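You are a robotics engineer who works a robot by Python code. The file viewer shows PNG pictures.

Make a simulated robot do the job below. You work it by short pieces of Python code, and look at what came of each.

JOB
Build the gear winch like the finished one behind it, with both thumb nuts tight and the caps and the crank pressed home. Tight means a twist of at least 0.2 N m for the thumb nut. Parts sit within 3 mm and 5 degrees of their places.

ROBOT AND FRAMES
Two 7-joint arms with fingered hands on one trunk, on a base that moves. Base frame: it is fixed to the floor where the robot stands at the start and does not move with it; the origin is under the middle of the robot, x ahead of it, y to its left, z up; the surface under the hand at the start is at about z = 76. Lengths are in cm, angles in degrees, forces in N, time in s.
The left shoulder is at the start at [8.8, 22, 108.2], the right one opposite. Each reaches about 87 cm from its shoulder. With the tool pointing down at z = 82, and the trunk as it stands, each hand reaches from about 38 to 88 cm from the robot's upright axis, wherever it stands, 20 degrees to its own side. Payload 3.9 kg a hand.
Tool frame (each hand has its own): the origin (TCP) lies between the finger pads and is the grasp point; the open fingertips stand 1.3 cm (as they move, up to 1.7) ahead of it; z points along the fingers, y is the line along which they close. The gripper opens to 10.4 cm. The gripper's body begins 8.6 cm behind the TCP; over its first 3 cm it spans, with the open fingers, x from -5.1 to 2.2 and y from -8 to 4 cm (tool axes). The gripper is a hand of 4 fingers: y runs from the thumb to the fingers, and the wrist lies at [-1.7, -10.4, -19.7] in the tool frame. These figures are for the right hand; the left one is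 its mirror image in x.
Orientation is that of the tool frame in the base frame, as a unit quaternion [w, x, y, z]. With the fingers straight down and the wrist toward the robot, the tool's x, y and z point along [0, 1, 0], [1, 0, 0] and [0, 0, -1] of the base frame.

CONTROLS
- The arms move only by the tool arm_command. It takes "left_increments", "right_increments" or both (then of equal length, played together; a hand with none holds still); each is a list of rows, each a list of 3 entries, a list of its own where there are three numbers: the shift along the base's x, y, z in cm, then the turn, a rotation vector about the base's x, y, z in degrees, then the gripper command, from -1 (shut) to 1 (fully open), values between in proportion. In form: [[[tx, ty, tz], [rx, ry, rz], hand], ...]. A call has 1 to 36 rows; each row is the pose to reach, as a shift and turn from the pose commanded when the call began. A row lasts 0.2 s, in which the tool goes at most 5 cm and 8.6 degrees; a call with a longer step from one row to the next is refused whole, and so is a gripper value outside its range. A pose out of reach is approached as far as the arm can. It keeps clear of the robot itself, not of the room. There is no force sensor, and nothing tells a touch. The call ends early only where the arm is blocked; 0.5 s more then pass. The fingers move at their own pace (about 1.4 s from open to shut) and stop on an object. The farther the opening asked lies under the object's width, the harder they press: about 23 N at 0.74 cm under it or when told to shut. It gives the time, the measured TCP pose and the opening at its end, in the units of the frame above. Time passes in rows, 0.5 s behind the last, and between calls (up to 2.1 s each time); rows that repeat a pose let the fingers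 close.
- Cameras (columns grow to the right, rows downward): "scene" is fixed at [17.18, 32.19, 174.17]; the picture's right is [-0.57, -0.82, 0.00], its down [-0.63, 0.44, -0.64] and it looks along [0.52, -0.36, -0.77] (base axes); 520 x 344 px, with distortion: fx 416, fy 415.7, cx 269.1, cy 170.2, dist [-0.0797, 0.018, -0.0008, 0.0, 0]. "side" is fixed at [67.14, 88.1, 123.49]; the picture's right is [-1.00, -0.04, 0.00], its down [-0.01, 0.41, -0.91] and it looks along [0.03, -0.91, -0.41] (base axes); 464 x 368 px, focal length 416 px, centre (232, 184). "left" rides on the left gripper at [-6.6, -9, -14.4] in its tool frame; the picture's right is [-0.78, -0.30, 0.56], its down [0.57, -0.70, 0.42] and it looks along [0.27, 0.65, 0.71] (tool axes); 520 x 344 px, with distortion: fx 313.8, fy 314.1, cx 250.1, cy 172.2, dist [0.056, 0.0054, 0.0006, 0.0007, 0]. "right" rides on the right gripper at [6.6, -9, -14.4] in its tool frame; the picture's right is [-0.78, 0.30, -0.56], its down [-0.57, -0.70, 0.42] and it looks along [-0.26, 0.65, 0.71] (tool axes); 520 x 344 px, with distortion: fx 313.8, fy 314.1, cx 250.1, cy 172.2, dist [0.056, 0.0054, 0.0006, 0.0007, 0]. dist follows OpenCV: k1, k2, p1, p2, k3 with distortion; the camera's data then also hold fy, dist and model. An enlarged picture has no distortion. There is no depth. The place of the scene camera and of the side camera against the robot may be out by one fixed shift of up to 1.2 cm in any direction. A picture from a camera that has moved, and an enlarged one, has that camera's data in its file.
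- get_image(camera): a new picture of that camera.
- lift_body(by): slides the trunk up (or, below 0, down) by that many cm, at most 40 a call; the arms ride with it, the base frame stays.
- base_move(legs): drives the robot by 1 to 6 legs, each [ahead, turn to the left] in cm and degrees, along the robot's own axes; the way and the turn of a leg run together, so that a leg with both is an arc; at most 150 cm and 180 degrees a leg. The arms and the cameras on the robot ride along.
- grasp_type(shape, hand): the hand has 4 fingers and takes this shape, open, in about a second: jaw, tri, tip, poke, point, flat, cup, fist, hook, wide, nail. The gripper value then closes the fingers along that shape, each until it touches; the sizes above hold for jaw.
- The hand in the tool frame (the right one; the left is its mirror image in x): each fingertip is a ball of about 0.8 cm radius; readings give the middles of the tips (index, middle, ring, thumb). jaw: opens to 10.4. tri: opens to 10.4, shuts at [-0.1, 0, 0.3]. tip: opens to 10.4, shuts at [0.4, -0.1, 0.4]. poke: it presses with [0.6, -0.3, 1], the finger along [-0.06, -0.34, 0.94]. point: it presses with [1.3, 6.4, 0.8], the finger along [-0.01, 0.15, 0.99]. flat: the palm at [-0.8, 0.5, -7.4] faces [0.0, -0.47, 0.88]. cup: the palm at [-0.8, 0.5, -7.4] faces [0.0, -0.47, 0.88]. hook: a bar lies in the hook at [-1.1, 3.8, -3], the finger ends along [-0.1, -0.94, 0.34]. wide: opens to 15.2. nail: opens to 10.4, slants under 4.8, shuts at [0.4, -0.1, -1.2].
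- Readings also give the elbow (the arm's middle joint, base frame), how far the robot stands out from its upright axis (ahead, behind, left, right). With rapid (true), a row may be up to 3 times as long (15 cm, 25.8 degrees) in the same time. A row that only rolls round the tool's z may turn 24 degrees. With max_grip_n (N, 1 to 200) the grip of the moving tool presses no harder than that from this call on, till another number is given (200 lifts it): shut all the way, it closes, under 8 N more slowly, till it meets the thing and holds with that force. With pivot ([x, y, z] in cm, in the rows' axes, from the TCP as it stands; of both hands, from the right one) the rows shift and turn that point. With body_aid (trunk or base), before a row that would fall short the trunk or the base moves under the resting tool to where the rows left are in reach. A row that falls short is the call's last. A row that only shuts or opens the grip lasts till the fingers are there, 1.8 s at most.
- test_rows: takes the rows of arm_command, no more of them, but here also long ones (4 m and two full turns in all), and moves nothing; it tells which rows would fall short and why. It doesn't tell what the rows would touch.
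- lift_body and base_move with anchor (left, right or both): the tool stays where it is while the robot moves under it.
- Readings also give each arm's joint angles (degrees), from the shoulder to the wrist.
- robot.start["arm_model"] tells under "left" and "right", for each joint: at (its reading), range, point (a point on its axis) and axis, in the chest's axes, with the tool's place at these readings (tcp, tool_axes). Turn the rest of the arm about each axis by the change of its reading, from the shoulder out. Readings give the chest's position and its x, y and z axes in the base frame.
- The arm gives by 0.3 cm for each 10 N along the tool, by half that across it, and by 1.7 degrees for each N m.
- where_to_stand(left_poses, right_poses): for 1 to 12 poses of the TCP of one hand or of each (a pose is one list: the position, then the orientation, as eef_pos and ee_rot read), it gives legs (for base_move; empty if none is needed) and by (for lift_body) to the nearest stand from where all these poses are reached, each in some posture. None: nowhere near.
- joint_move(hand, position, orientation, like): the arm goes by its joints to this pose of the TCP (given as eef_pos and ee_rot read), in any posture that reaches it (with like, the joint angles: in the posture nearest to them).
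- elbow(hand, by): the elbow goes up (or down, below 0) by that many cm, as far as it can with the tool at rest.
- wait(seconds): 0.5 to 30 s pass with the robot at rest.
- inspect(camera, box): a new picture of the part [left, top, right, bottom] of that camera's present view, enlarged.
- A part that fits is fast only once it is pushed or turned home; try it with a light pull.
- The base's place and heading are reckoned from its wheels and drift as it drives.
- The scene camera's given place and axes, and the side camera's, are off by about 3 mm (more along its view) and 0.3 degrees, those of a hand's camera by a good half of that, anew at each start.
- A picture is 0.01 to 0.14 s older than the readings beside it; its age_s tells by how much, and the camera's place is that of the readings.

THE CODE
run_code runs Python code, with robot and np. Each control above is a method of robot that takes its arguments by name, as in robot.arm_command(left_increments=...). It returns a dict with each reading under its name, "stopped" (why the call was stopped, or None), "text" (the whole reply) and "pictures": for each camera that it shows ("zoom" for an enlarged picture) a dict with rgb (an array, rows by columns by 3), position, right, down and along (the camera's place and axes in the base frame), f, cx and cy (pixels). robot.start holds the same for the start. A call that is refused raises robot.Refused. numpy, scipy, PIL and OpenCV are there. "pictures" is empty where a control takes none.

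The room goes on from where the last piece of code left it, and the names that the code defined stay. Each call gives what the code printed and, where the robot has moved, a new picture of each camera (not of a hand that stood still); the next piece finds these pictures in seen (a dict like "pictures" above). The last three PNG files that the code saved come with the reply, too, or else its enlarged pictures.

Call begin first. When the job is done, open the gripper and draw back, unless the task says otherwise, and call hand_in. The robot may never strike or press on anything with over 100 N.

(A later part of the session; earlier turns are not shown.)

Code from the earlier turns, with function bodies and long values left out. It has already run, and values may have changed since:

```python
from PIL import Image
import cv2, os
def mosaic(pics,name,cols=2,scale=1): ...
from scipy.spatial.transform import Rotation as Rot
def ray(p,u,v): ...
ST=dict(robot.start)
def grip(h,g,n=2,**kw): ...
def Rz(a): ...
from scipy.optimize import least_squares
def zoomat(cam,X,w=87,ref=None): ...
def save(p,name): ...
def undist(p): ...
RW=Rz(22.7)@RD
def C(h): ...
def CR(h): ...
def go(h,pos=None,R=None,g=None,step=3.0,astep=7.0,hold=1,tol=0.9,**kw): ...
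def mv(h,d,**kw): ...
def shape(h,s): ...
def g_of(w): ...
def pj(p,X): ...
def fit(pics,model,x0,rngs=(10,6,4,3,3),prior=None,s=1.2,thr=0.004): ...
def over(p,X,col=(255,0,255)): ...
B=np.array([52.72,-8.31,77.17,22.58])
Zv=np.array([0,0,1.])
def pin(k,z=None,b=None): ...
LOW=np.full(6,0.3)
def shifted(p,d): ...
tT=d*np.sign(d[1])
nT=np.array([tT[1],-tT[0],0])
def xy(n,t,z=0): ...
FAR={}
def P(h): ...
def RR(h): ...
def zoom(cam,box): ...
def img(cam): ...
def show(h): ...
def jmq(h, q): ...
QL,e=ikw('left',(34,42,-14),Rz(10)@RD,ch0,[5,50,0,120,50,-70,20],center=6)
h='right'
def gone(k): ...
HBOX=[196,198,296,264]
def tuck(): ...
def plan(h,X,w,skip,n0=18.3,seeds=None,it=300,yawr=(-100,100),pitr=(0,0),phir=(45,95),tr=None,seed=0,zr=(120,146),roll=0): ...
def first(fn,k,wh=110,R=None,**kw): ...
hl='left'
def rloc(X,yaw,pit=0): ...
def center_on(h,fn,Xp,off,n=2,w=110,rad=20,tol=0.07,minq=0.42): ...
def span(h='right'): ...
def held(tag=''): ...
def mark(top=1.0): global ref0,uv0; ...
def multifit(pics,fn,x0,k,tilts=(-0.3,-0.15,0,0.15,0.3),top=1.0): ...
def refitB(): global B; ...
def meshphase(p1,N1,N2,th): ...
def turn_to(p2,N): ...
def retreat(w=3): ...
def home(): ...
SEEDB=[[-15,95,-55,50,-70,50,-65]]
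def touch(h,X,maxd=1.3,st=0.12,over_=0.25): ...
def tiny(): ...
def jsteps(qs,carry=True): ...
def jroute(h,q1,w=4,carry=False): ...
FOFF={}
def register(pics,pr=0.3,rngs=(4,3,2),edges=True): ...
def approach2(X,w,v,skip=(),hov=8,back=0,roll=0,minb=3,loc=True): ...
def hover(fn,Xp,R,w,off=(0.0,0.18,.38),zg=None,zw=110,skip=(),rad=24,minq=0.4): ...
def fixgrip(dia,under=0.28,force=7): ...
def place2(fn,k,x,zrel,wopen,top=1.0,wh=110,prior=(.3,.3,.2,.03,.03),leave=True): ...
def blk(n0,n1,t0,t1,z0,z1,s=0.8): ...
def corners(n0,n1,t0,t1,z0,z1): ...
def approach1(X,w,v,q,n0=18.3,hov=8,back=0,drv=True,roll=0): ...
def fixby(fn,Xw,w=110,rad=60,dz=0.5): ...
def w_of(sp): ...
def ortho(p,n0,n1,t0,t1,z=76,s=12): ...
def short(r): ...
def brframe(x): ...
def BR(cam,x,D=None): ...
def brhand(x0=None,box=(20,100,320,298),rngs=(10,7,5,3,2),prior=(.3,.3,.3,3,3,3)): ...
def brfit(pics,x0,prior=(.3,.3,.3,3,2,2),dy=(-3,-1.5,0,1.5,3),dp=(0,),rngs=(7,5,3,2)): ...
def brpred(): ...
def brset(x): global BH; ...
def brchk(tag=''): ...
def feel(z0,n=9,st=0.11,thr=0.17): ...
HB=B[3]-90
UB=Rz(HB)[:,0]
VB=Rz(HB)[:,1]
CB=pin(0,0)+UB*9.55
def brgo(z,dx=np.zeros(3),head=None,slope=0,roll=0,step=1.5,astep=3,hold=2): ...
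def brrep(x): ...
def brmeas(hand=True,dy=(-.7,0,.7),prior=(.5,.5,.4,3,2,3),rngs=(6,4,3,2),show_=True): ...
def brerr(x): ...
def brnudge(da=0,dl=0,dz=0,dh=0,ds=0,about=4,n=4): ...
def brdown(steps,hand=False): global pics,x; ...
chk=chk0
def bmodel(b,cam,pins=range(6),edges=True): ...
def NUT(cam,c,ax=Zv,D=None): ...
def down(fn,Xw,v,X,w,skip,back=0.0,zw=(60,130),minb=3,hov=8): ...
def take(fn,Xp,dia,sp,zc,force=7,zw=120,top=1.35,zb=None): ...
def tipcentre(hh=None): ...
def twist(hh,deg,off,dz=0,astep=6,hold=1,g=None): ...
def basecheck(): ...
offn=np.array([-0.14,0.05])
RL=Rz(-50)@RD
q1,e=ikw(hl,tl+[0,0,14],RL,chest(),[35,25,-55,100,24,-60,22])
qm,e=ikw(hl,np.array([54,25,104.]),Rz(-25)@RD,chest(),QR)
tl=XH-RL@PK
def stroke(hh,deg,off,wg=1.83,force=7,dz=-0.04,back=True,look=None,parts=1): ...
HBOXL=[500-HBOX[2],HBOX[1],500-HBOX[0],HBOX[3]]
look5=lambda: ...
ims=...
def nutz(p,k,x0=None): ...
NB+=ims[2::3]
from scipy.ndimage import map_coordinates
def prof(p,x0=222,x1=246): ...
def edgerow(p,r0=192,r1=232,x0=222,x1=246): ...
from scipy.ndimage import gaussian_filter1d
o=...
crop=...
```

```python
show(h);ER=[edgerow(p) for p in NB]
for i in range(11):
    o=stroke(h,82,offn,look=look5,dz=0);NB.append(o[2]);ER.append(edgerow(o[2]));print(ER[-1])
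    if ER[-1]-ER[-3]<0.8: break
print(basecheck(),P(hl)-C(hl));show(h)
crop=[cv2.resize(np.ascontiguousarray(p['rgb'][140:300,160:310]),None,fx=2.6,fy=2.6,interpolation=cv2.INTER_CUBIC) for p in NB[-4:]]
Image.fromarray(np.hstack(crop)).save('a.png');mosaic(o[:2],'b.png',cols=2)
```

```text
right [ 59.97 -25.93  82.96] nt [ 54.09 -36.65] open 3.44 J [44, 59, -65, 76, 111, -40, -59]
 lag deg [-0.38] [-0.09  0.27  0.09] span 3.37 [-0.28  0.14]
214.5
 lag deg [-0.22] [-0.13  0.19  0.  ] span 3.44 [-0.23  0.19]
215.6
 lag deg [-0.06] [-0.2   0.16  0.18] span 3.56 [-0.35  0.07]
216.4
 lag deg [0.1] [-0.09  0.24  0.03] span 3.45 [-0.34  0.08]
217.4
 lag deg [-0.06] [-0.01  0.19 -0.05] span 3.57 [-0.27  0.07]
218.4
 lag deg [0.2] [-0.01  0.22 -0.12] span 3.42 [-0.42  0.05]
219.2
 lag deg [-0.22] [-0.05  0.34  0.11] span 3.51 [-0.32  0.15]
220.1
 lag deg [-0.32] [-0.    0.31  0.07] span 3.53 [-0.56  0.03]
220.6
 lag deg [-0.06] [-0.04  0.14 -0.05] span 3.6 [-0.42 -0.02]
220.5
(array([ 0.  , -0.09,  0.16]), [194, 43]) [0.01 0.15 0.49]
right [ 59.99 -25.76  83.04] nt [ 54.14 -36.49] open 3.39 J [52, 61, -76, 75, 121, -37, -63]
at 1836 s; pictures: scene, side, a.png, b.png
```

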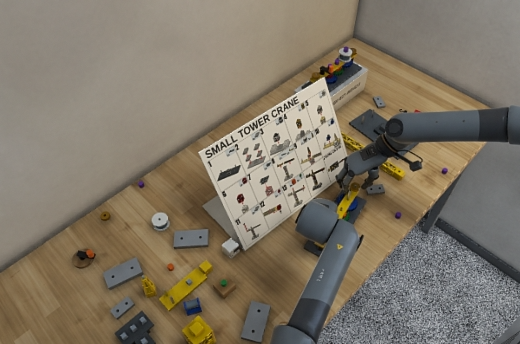

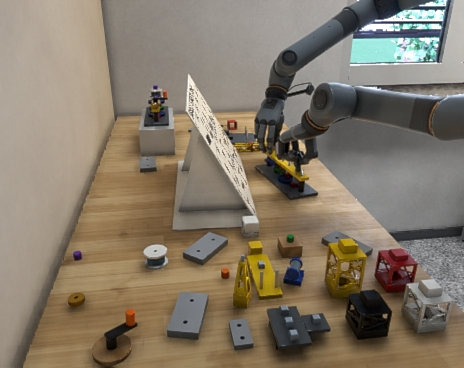

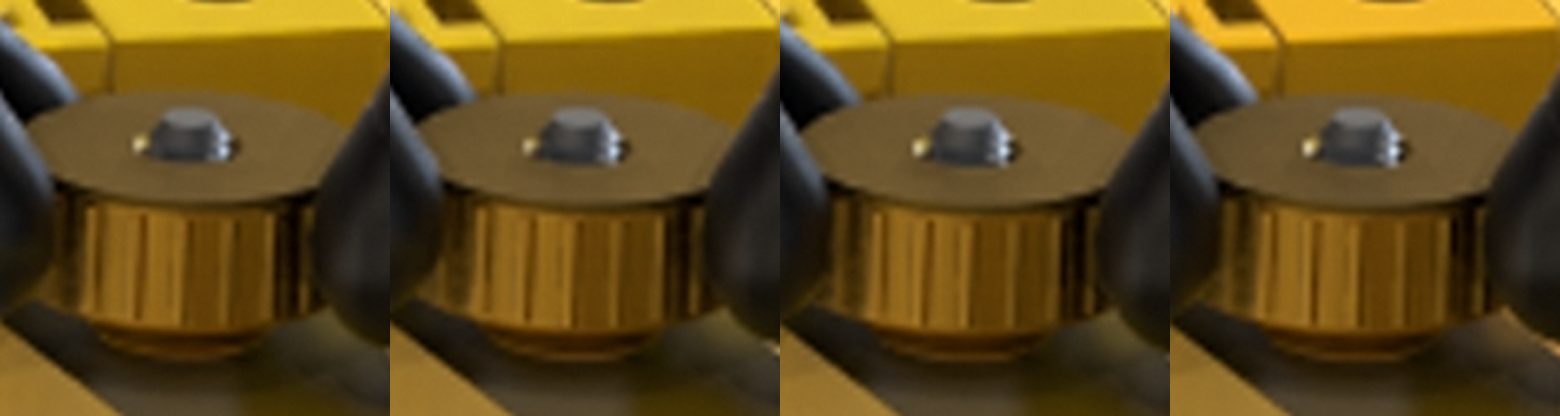

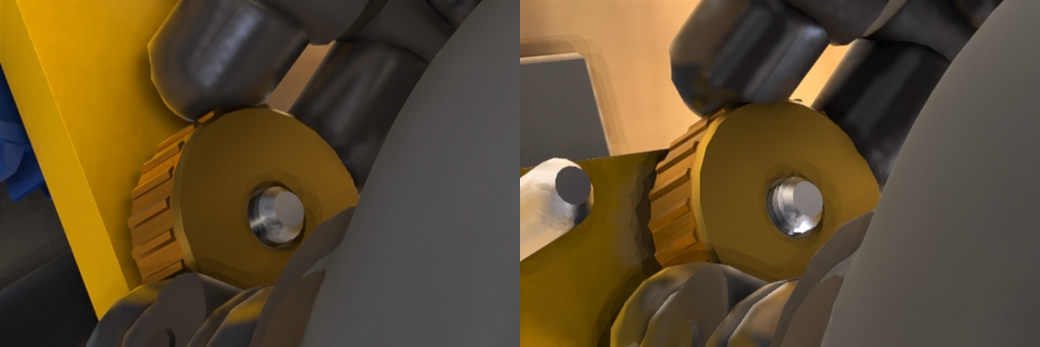

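```python
def knurl(p,k,z=5.25):
    q=shifted(p,FOFF['side']);c=pin(k,z);d=q['position']-c;a0=np.degrees(np.arctan2(d[1],d[0]));A=np.arange(-38,38.1,0.25)
    g=cv2.cvtColor(np.ascontiguousarray(p['rgb']),cv2.COLOR_RGB2GRAY).astype(np.float32);pr=0
    for dz in np.linspace(-.22,.22,7):
        uv=pj(q,c+np.c_[np.cos(np.radians(a0+A)),np.sin(np.radians(a0+A)),0*A]*1.34+Zv*dz);pr=pr+map_coordinates(g,[uv[:,1],uv[:,0]],order=1)
    pr=np.log(pr);return A,pr-gaussian_filter1d(pr,24)
def kphase(p,k,N):
    A,pr=knurl(p,k);w=np.hanning(len(A));z=(pr*w*np.exp(1j*np.radians(A)*N)).sum()/w.sum();return np.degrees(np.angle(z))/N,abs(z)
print([(N,round(np.mean([kphase(p,5,N)[1] for p in NB[-6:]]),4)) for N in range(14,50,2)])
def sweep(hh,off,n=10,d=4.0,look=None):
    L=[];ps=[]
    for i in range(n):
        twist(hh,-d,off,0,astep=1.4,hold=1);L.append(float(np.degrees(Rot.from_matrix(RR(hh)@CR(hh).T).as_rotvec())[2]))
        if look: ps.append(look())
    return np.array(L),ps
twist(h,-42,offn,0,astep=8)
L0,_=sweep(h,offn);print('open',L0.round(2),L0.mean().round(3));twist(h,40,offn,0,astep=8)
grip(h,-1,6,max_grip_n=200);print(span(),ST['right_fingertips']);p0=look5()
L1,ps=sweep(h,offn,look=look5);print('tight',L1.round(2),L1.mean().round(3),span(),ST['right_fingertips'])
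print(basecheck(),[edgerow(p) for p in ps])
crop=[cv2.resize(np.ascontiguousarray(p['rgb'][150:290,165:305]),None,fx=2,fy=2,interpolation=cv2.INTER_CUBIC) for p in [p0]+ps[:9]]
Image.fromarray(np.vstack([np.hstack(crop[:5]),np.hstack(crop[5:])])).save('a.png');save(zoom(h,HBOX),'b.png')
```

```text
[(14, np.float64(0.0193)), (16, np.float64(0.0237)), (18, np.float64(0.0338)), (20, np.float64(0.0477)), (22, np.float64(0.0569)), (24, np.float64(0.0558)), (26, np.float64(0.0437)), (28, np.float64(0.0269)), (30, np.float64(0.0135)), (32, np.float64(0.0191)), (34, np.float64(0.0177)), (36, np.float64(0.0124)), (38, np.float64(0.0098)), (40, np.float64(0.0089)), (42, np.float64(0.0116)), (44, np.float64(0.0187)), (46, np.float64(0.0302)), (48, np.float64(0.041))]
open [-0.14 -0.12  0.07 -0.14 -0.03 -0.34  0.15 -0.11  0.01  0.04] -0.062
3.12 [[0.81, 1.44, 0.47], [-1.12, 1.75, 0.42], [-2.94, -0.49, -6.39], [0.11, -1.53, 0.31]]
tight [0.02 0.37 0.24 0.35 0.29 0.3  0.31 0.05 0.58 0.2 ] 0.27 1.89 [[0.63, 0.19, 0.17], [-1.1, 1.58, 0.43], [-3.01, -0.55, -6.36], [-0.3, -1.0, 0.18]]
(array([ 0.09, -0.09, -0.29]), [200, 32]) [np.float64(221.4), np.float64(221.4), np.float64(221.3), np.float64(221.1), np.float64(222.1), np.float64(166.3), np.float64(190.2), np.float64(195.5), np.float64(198.7), np.float64(188.7)]
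at 1862 s; pictures: scene, right, side, a.png, b.png
```

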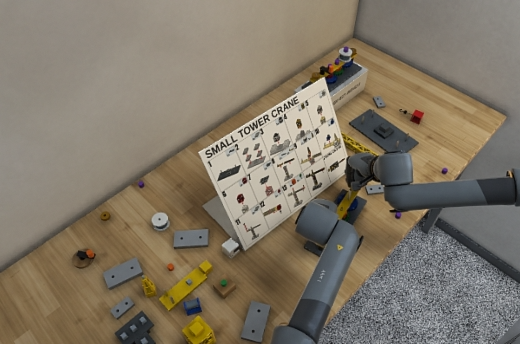

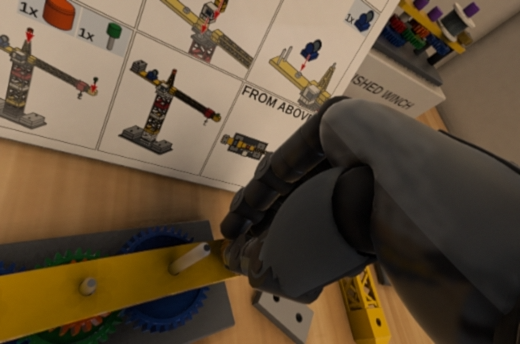

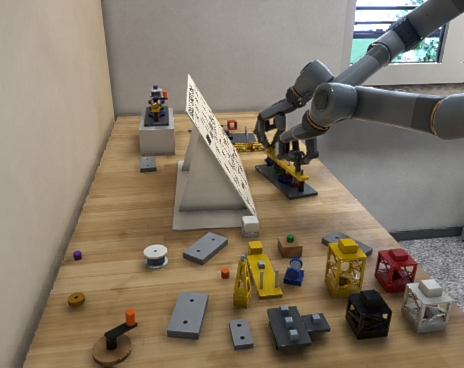

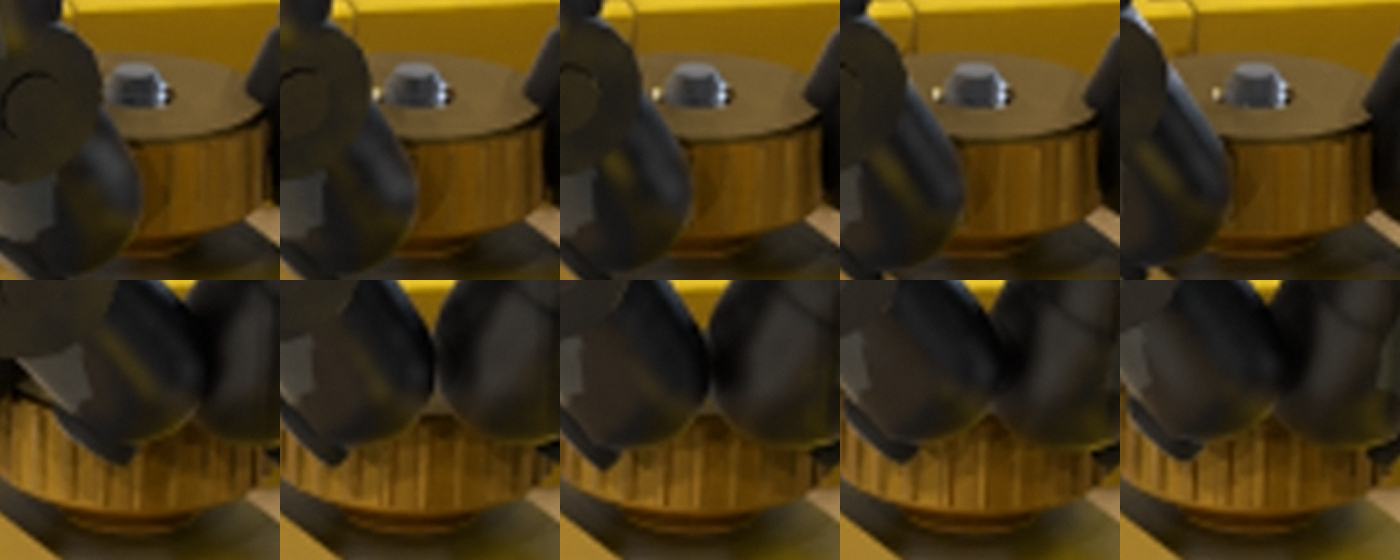

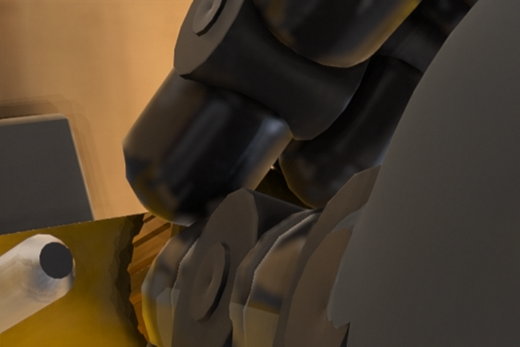

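```python
grip(h,g_of(3.3),5);pA=look5();print(edgerow(pA),kphase(NB[-1],5,24),kphase(pA,5,24),ST['right_fingertips'])
twist(h,40,offn,0,astep=8);mv(h,[0,0,-0.32],step=0.1,hold=2);print(P(h),C(h))
grip(h,g_of(1.5),6,max_grip_n=30);print(span(),ST['right_fingertips']);p0=look5();h0=zoom(h,HBOX)
L1,ps=sweep(h,offn,look=look5);print('tight',L1.round(2),L1.mean().round(3),span(),ST['right_fingertips'],P(h)-C(h));h1=zoom(h,HBOX)
print([np.round(kphase(p,5,24),2).tolist() for p in [p0]+ps])
grip(h,g_of(3.3),5);pB=look5();print(edgerow(pB),kphase(pB,5,24),basecheck())
crop=[cv2.resize(np.ascontiguousarray(p['rgb'][150:290,165:305]),None,fx=2,fy=2,interpolation=cv2.INTER_CUBIC) for p in [pA]+ps[1:9]+[pB]]
Image.fromarray(np.vstack([np.hstack(crop[:5]),np.hstack(crop[5:])])).save('a.png');mosaic([h0,h1],'b.png',cols=2)
```

```text
218.2 (np.float64(-2.9462436718205613), np.float64(0.06373662143330366)) (np.float64(0.9998602788003721), np.float64(0.046274431751760485)) [[0.96, 2.52, 0.32], [-1.13, 2.4, 0.37], [-3.0, -0.71, -5.38], [-0.03, -2.49, 0.34]]
[ 60.02 -25.91  82.83] [ 60.21 -25.87  82.69]
3.65 [[0.83, 1.41, 0.27], [-1.13, 1.92, 0.44], [-3.01, -0.44, -6.21], [0.1, -1.98, 0.29]]
tight [-0.14  0.21 -0.09  0.34  0.21  0.3   0.06  0.05  0.1   0.19] 0.123 3.84 [[0.81, 1.67, 0.4], [-1.01, 2.13, 0.65], [-3.01, -0.5, -6.41], [-0.19, -1.94, 0.32]] [-0.05  0.19  0.13]
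[[4.37, 0.02], [6.85, 0.02], [1.29, 0.02], [-6.03, 0.02], [-6.27, 0.03], [6.05, 0.06], [4.85, 0.06], [3.96, 0.05], [1.63, 0.06], [1.68, 0.06], [1.63, 0.07]]
218.4 (np.float64(2.1609880623643325), np.float64(0.06727103104294611)) (array([ 0.09, -0.11, -0.23]), [198, 50])
at 1883 s; pictures: scene, right, side, a.png, b.png
```

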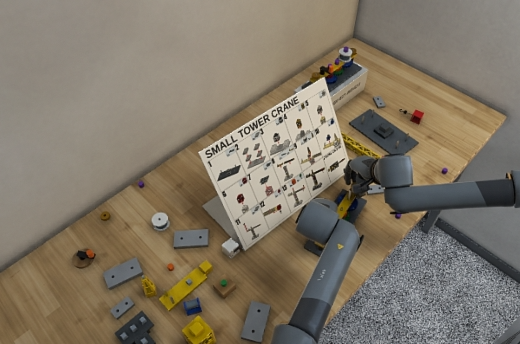

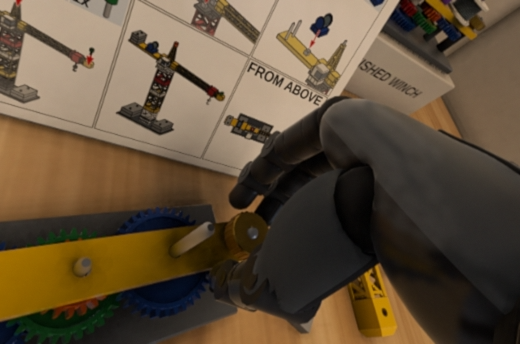

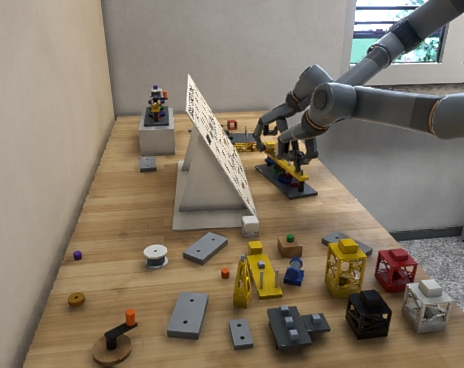

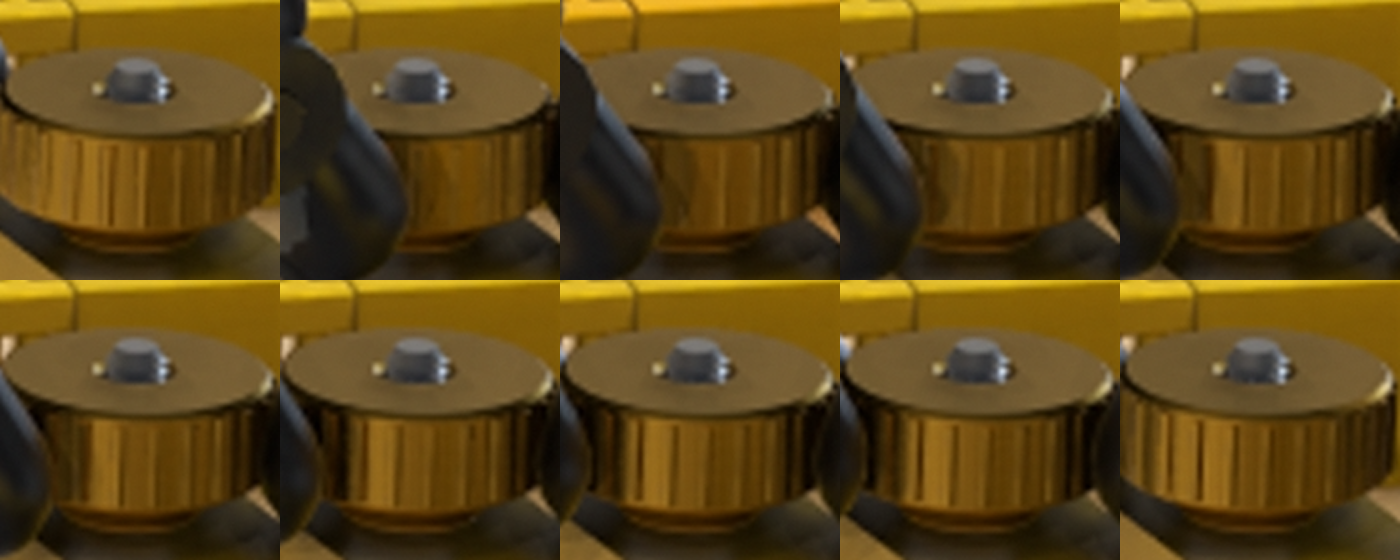

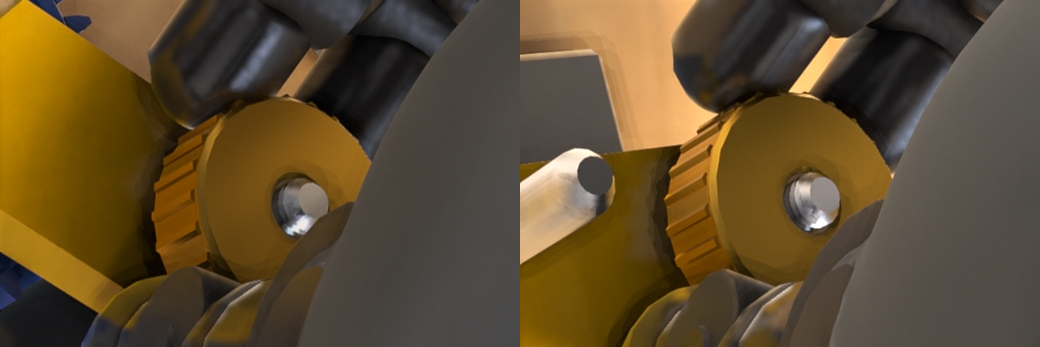

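```python
mv(h,CR(h)@np.array([-0.25,0,0]),step=0.1,hold=1)
def tighten(hh,k,off,look,n=8,d=4.5,minspan=2.75):
    pA=look();twist(hh,n*d,off,0,astep=8)
    grip(hh,-1,6,max_grip_n=200);print(' shut',span(hh),ST[hh+'_fingertips'],tipcentre(hh).round(2));L=[];ph=[];sp=[];m=0
    for i in range(n):
        l,ps=sweep(hh,off,1,d,look);L.append(l[0]);ph.append(np.round(kphase(ps[0],k,24),2).tolist());sp.append(span(hh));m+=1
        if span(hh)<minspan: break
    hb=zoom(hh,HBOX if hh=='right' else HBOXL);print(' lag',np.round(L,2),np.mean(L[1:]).round(2),'span',sp,(P(hh)-C(hh)).round(2));print(' phase',np.round(kphase(pA,k,24),2),ph)
    grip(hh,g_of(3.3),5)
    if m<n: twist(hh,-(n-m)*d,off,0,astep=8)
    pB=look();print(' after',np.round(kphase(pB,k,24),2),basecheck());return [pA,ps[0],pB,hb]
o=tighten(h,5,offn,look5);mosaic(o,'a.png',cols=2)
```

```text
shut 3.62 [[0.79, 1.53, 0.65], [-1.16, 1.67, 0.76], [-2.96, -0.7, -5.4], [-0.21, -2.02, 0.6]] [-0.31 -0.08]
 lag [ 0.06  0.42 -0.02  0.18  0.44  0.61  0.59  0.35] 0.37 span [3.56, 3.61, 3.53, 3.57, 3.58, 3.41, 3.49, 3.46] [0.18 0.41 0.45]
 phase [2.29 0.07] [[1.99, 0.03], [-2.48, 0.04], [-4.13, 0.03], [-4.05, 0.03], [-6.15, 0.02], [6.09, 0.04], [1.64, 0.04], [-5.26, 0.05]]
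 after [-2.19  0.04] (array([ 0.1 , -0.11, -0.55]), [185, 32])
at 1900 s; pictures: scene, side, a.png
```

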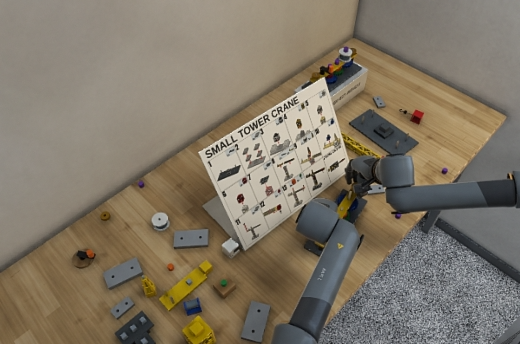

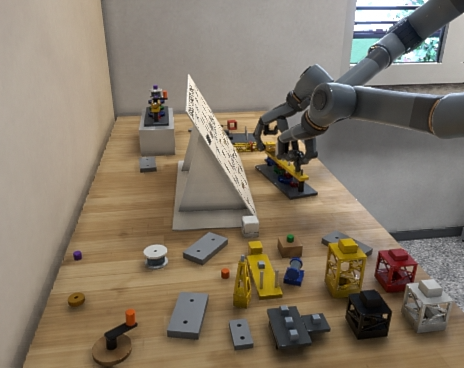

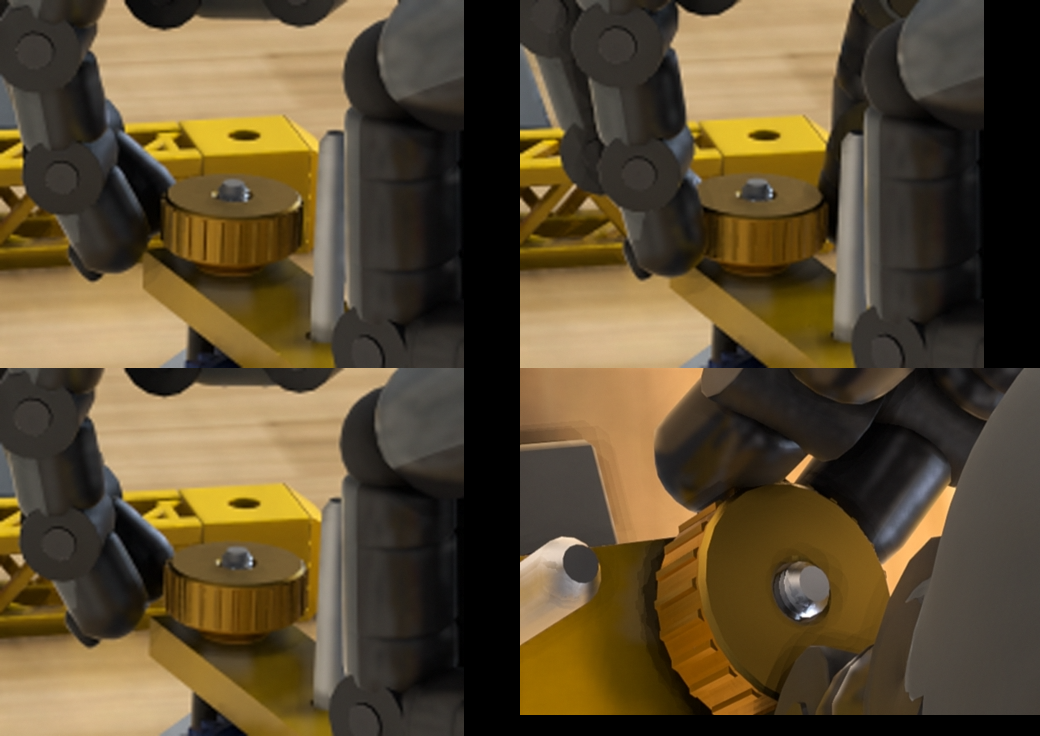

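```python
o=tighten(h,5,offn,look5);mosaic(o,'a.png',cols=2)
```

```text
shut 3.42 [[0.81, 1.86, 0.37], [-1.14, 2.04, 0.38], [-2.96, -0.7, -5.81], [-0.11, -1.47, 0.44]] [-0.31  0.38]
 lag [-0.1   0.1   0.31  0.25  0.44  0.13] 0.25 span [3.55, 3.63, 3.58, 3.42, 3.4, 2.13] [-0.23  0.58  0.31]
 phase [-2.15  0.04] [[-1.29, 0.02], [-1.75, 0.03], [4.95, 0.01], [7.13, 0.02], [-4.77, 0.02], [-0.06, 0.02]]
 after [6.4  0.07] (array([ 0.14, -0.18, -1.16]), [206, 38])
at 1917 s; pictures: scene, side, a.png
```

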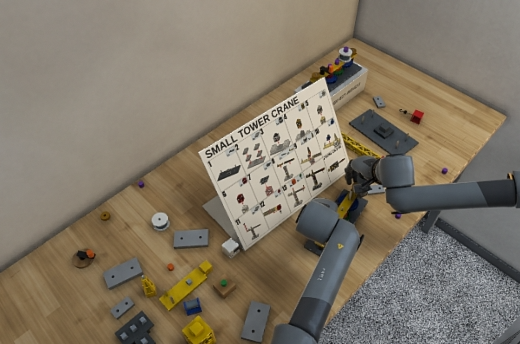

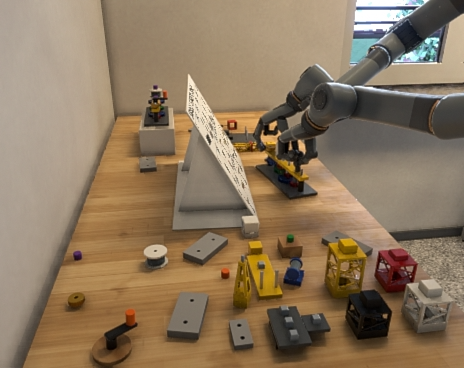

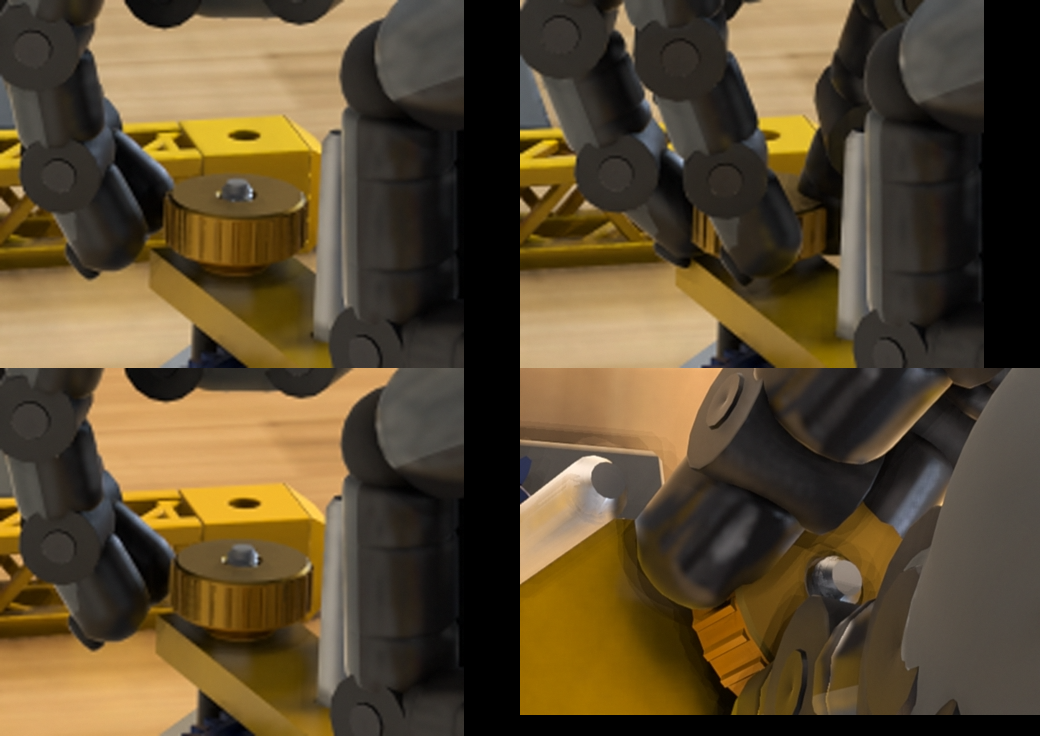

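```python
def recentre(hh,n=2,tgt=(-0.14,0.05)):
    tgt=np.array(tgt)*([1,1] if hh=='right' else [-1,1])
    for i in range(n):
        grip(hh,g_of(1.9),5,max_grip_n=4);e=tipcentre(hh)-tgt+(CR(hh).T@(P(hh)-C(hh)))[:2]*0;print(' centre err',e.round(2),span(hh));grip(hh,g_of(3.2),3)
        if np.linalg.norm(e)<0.1: break
        mv(hh,CR(hh)@np.r_[e*0.9,0],step=0.1,hold=1)
def camturn(a,b):
    # turn of the camera about the vertical between two whole pictures, from far, still features
    ga,gb=[cv2.cvtColor(np.ascontiguousarray(p['rgb']),cv2.COLOR_RGB2GRAY) for p in(a,b)];m=np.zeros_like(ga);m[5:100,5:500]=255;m[100:185,5:215]=255
    pts=cv2.goodFeaturesToTrack(ga,200,0.03,6,mask=m);q,st,_=cv2.calcOpticalFlowPyrLK(ga,gb,pts,None,winSize=(15,15),maxLevel=2);k=st.ravel()==1;return pts[k,0],q[k,0]
twist(h,18,offn,0,astep=8);recentre(h,3);twist(h,-18,offn,0,astep=8);print(C(h),P(h))
tiny()
```

```text
 centre err [-0.25  0.04] 3.62
 centre err [-0.05 -0.02] 3.87
[ 60.27 -26.29  82.69] [ 60.04 -26.38  82.78]
at 1927 s; pictures: scene, side, t.png
```

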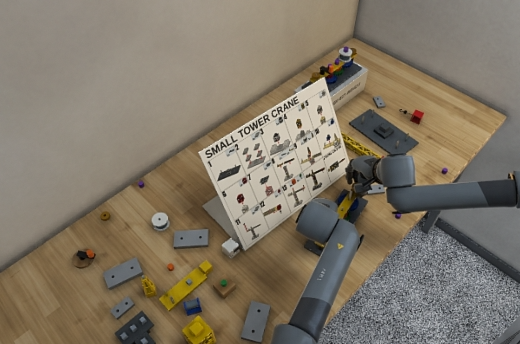

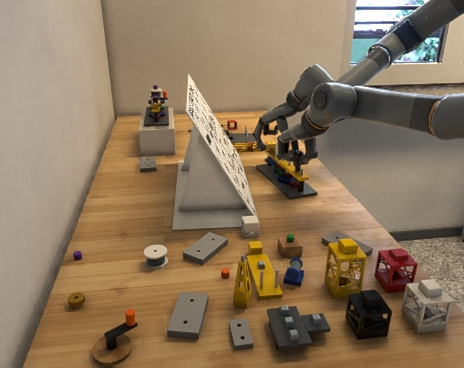

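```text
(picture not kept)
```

```python
b0,b1,b2=xy(64.5,-4.5,77),xy(61.7,-46.3,77),xy(79.1,-4.5,103.6);nb=np.cross(b1-b0,b2-b0);nb/=np.linalg.norm(nb)
def relpose(a,b):
    ga,gb=[cv2.cvtColor(np.ascontiguousarray(p['rgb']),cv2.COLOR_RGB2GRAY) for p in(a,b)];ga,gb=[cv2.createCLAHE(2.0,(4,4)).apply(g) for g in(ga,gb)]
    m=np.zeros_like(ga);m[14:90,18:500]=255;m[90:185,18:215]=255
    pts=cv2.goodFeaturesToTrack(ga,400,0.02,5,mask=m);q,st,_=cv2.calcOpticalFlowPyrLK(ga,gb,pts,None,winSize=(15,15),maxLevel=2);k=st.ravel()==1;u0,u1=pts[k,0],q[k,0]
    d=np.array([ray(a,*u) if not isinstance(ray(a,*u),tuple) else ray(a,*u)[1] for u in u0]);X=a['position']+d*(((b0-a['position'])@nb)/(d@nb))[:,None]
    k=(X[:,2]>77.5)&(X[:,2]<103)&(X@tT>-46)&(X@tT<-5);X=X[k];u1=u1[k];c=P(h)
    f=lambda x:(pj(a,(X-c-x[3:])@Rot.from_rotvec(x[:3],degrees=True).as_matrix()+c)-u1).ravel()
    r=least_squares(f,np.zeros(6),loss='cauchy',f_scale=0.3);return r.x,len(X),np.median(np.abs(r.fun))
def measured(hh,off,n=6,d=4.0):
    twist(hh,n*d+6,off,0,astep=8);twist(hh,-6,off,0,astep=1.4);_,A=sweep(hh,off,n,d,lambda:undist(img(hh)))
    twist(hh,n*d+6,off,0,astep=8);twist(hh,-6,off,0,astep=1.4);grip(hh,-1,6,max_grip_n=200);m=0
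    for i in range(n):
        l,b=sweep(hh,off,1,d,lambda:undist(img(hh)));r=relpose(A[i],b[0]);m+=1;print(i,'read',l.round(2),'cam rot',r[0][:3].round(2),'shift',r[0][3:].round(2),r[1],round(r[2],2),'span',span(hh))
        if span(hh)<2.9: break
    grip(hh,g_of(3.3),5);r=relpose(A[m-1],undist(img(hh)));print('released',r[0].round(2),r[1:])
    if m<n: twist(hh,-(n-m)*d,off,0,astep=8)
    return A[-1]
pA=look5();a=measured(h,offn);print(basecheck());mosaic([a,pA,look5()],'a.png',cols=3)
```

```text
0 read [0.04] cam rot [-0.1   0.04 -0.07] shift [-0.09  0.09  0.01] 164 0.03 span 3.42
1 read [0.14] cam rot [-0.35 -0.11  0.43] shift [-0.07  0.08 -0.02] 157 0.14 span 3.41
2 read [0.56] cam rot [ 0.08 -0.51  0.86] shift [-0.05  0.17  0.01] 156 0.07 span 3.38
3 read [0.3] cam rot [ 0.19 -0.59  0.42] shift [0.07 0.32 0.06] 171 0.06 span 3.42
4 read [0.42] cam rot [ 0.13 -0.14  0.41] shift [0.01 0.34 0.02] 187 0.07 span 3.57
5 read [-0.06] cam rot [-0.14  0.11  0.01] shift [-0.12 -0.01  0.14] 168 0.03 span 3.45
released [-0.09  0.19 -0.12  0.09  0.02  0.  ] (168, np.float64(0.03377063285320503))
(array([ 0.15, -0.2 , -1.04]), [195, 32])
at 1947 s; pictures: scene, side, a.png
```

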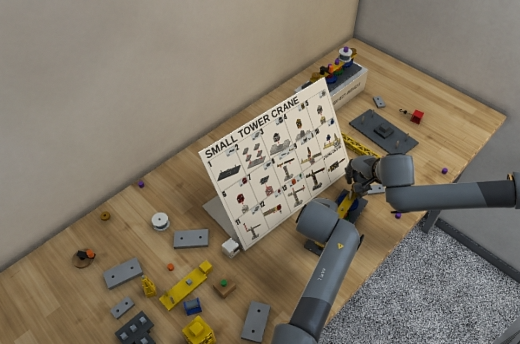

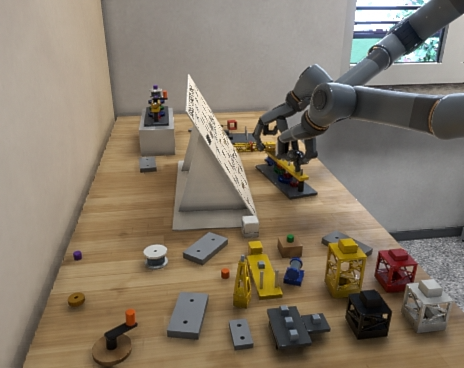

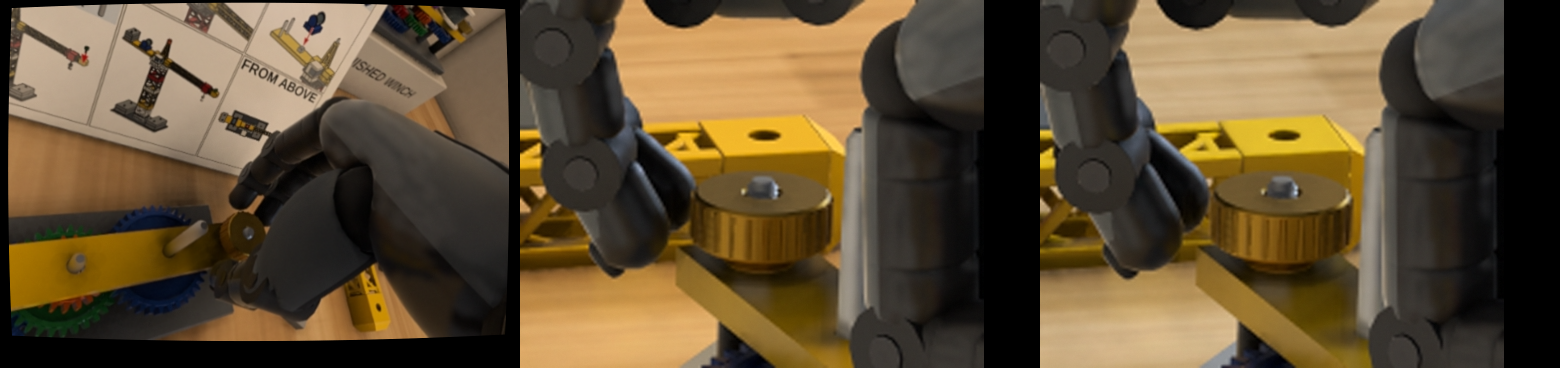

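```python
twist(h,35,offn,0,astep=8);go(h,[C(h)[0],C(h)[1],92],step=1.5);go(h,[50,-27,100],RW)
mv(hl,[0,0,3],step=0.5);go(hl,tl+[0,0,14],RL);QL1=q1.copy();QLm=qm.copy();jmq(hl,QLm);jmq(hl,QL);show(hl)
LOW[5]=6.0
def refit2():
    global B,HB,UB,VB,CB
    ps=[register([zoomat(c,pin(k,3),w)],0.03,(4,3,2),False)[0][0] for c,k,w in(('side',2,62),('scene',1,66),('scene',4,66))]
    y,q_=fit(ps,lambda x,p:bmodel([B[0]+x[0],B[1]+x[1],B[2],B[3]+x[2]],p['position']),basecheck()[0],rngs=(6,4,3,2));print('winch moved',y,q_)
    B=np.array(B,float)+[y[0],y[1],0,y[2]];HB=B[3]-90;UB=Rz(HB)[:,0];VB=Rz(HB)[:,1];CB=pin(0,0)+UB*9.55
    return [over(p,bmodel(B,p['position'])[0]) for p in ps]
mosaic(refit2(),'a.png',cols=3);print(B)
```

```text
left [ 31.52  49.22 112.51] nt [40.14 42.48] open 0.0 J [-36, 48, 52, 141, 65, -90, 27]
winch moved [ 0.17 -0.27 -1.17] [265, 166, 184]
[52.89 -8.58 77.17 21.45]
at 1962 s; pictures: scene, right, left, side, a.png
```

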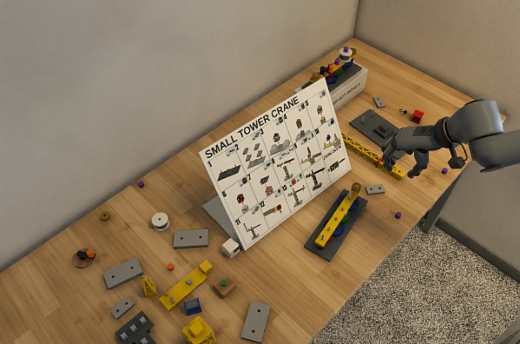

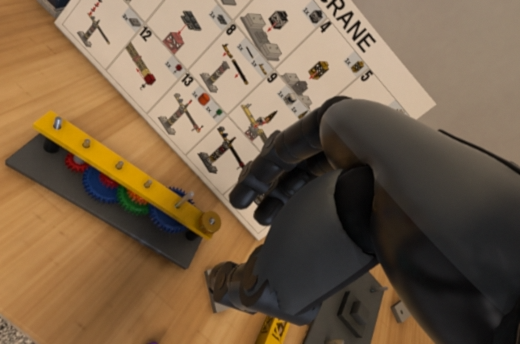

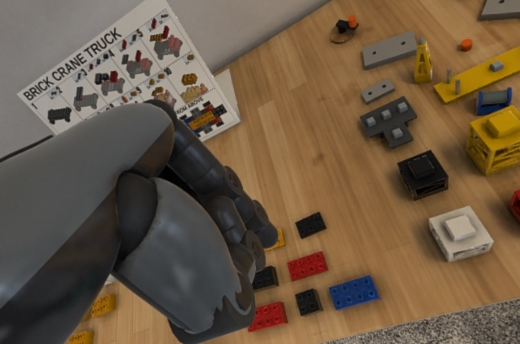

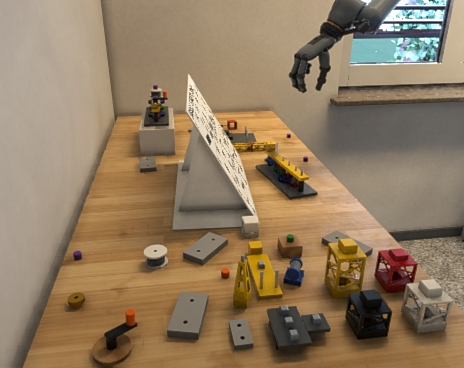

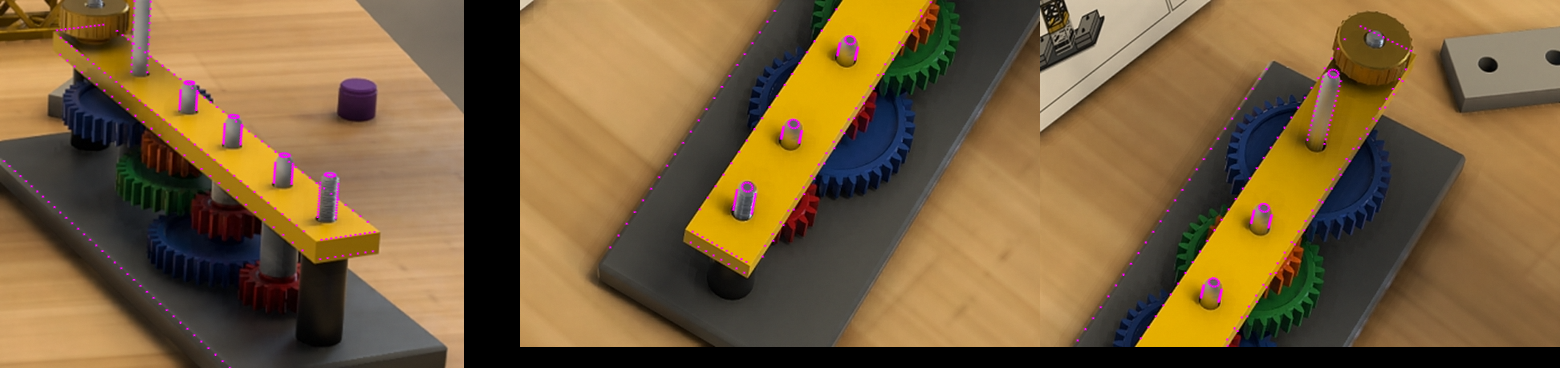

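```python
shape(hl,'fist');tuck()
X=FAR['nutL'].copy();X[2]=77.35
res=plan(h,X,4.0,('nutL',),seeds=SEEDB,it=500,phir=(70,92),tr=(0,26));print(short(res))
s_,v,q,c_=res[0]
o=approach1(X,3.9,v,q)
R_,os0=down(NUT,FAR['nutL'],v,X,3.9,('nutL',),back=0.5)
Xp,os_=hover(NUT,FAR['nutL'],R_,3.9,zg=77.5,skip=('nutL',),zw=120,minq=0.35)
mosaic(os0+os_,'a.png',cols=2);print(P(h),C(h))
```

```text
[(8.1, [13.5, 84.5, 122.1, -49.8, 0.0], [-19, 94, -47, 54, -87, 45, -74], (2.3, 7.2, 'knob', 8.8))]
base nt [18.73 13.41] phi 84.0 chest z 135.0
top [-36. 132. -54.  91. -61.  28. -69.] 0.0
right [ 87.41  33.02 114.35] nt [92.03 16.16] open 3.86 J [-33, 131, -56, 91, -62, 28, -69]
 shift [-0.13 -0.14  0.  ] [67]
 descent 2.9 8.9 15.4
 shift [-0.13  0.21  0.  ] [71]
right [94.34 34.15 85.34] nt [99.05 15.97] open 3.86 J [-34, 113, -45, 69, -69, 39, -76]
 seen [-0.04 -0.01] [67]
 clear (2.4, 7.0, 'knob', 8.8)
 part [94.61 34.17] [72] off [-0.26  0.25]
 part [94.67 34.22] [74] off [0.08 0.01]
 part [94.62 34.2 ] [69] off [-0.03 -0.02]
[94.56 34.54 77.39] [94.51 34.32 77.5 ]
at 1997 s; pictures: scene, right, left, side, a.png
```

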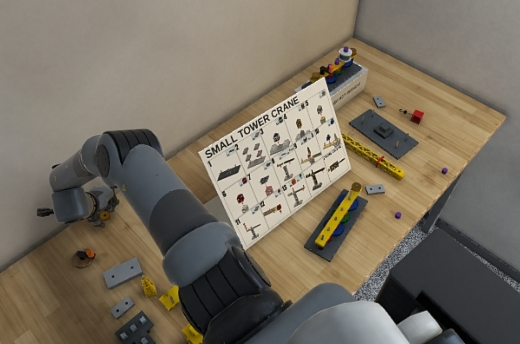

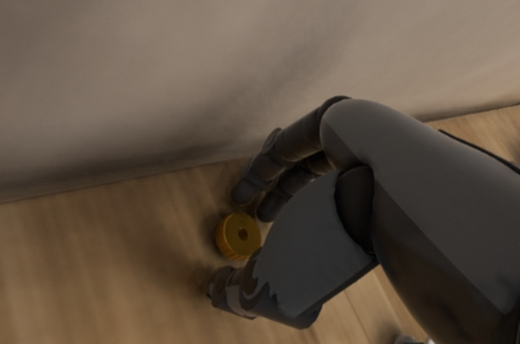

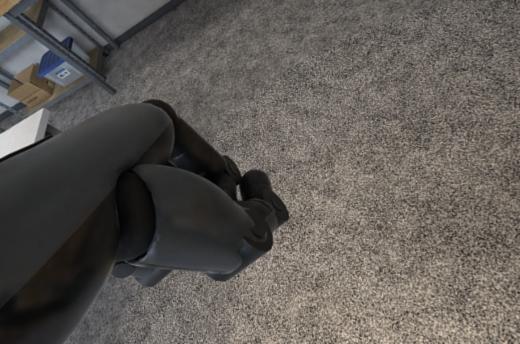

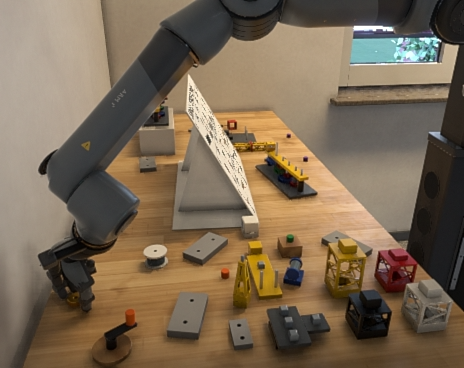

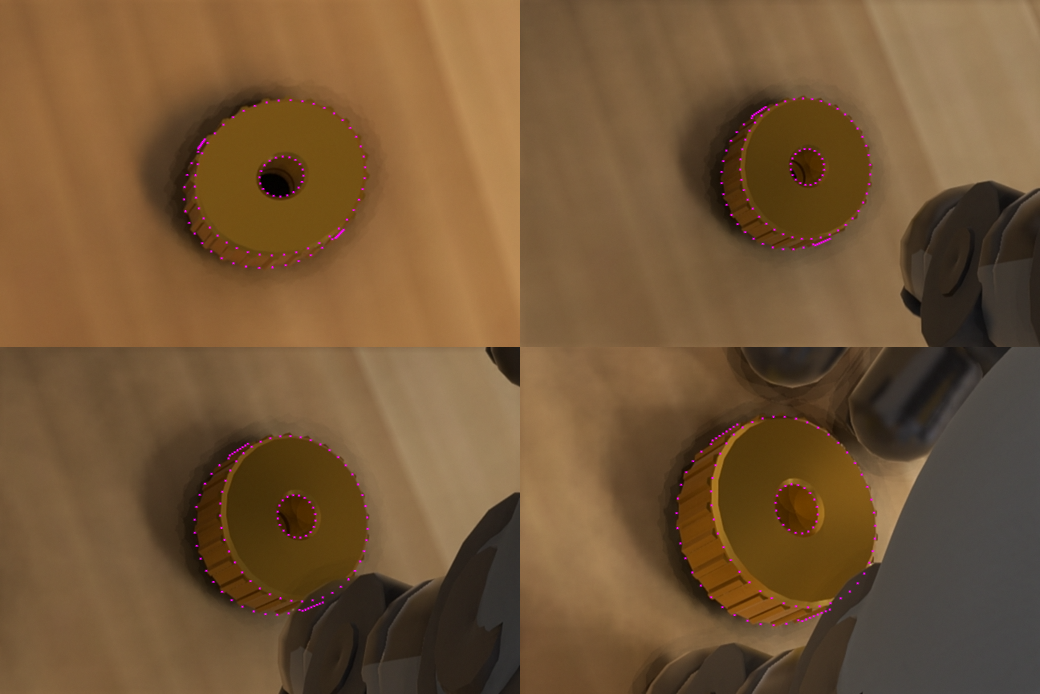

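```python
take(NUT,Xp,2.75,3.4,77.27)
assert 3.3<span()<3.9
import shutil;shutil.copy('a.png','b.png')
gone('nutL');mv(h,np.array([0,0,5])-nT*0.5,step=1.0);chk('up');retreat(3);o=home()
x,pics=first(NUT,0,wh=120,R=RW,prior=(.4,.4,.3,.05,.05));print(span())
```

```text
z 77.27 77.28 span 3.5 [[0.76, 1.82, 0.43], [-1.18, 1.8, 0.35], [-2.98, -0.46, -6.1], [-0.03, -1.69, 0.22]]
 span 3.5 [[0.76, 1.82, 0.43], [-1.18, 1.8, 0.35], [-3.02, -0.55, -6.41], [-0.03, -1.69, 0.22]]
 in hand moved [ 0.07 -0.09] [58]
 ok up (0, 0, 0.93) 3.48;ascent 3.2 9.5 15.6
 ok lift (-2, -2, 0.73) 3.49; ok j0 (-1, -1, 0.65) 3.44; ok j1 (-2, -1, 0.73) 3.44; ok j2 (-2, 0, 0.55) 3.44; ok j3 (-6, 1, 0.72) 3.43; ok j4 (-1, 0, 0.68) 3.49; ok j5 (-2, -1, 0.61) 3.49; ok j6 (0, 0, 0.62) 3.52; ok j7 (1, -1, 0.67) 3.52;base nt [ 1.26 -0.3 ] phi -10.3 chest z 135.2
 ok home (-1, 8, 0.61) 3.37; loc [0.45 0.24 0.32] ratio 1.26 [387]
base nt [ 0.91 -0.16] phi -10.7 chest z 129.1
 loc [ 0.09 -0.03 -0.06] ratio 1.25 [314]
 ok  (0, 10, 0.51) 3.67; reg [-0.06 -0.07 -0.16] [48, 122]
part-pin [0.09 0.13 0.68] tilt [ 0.  -1.2] inl [50, 43, 28] 
3.48
at 2038 s; pictures: scene, right, left, side, b.png, a.png
```

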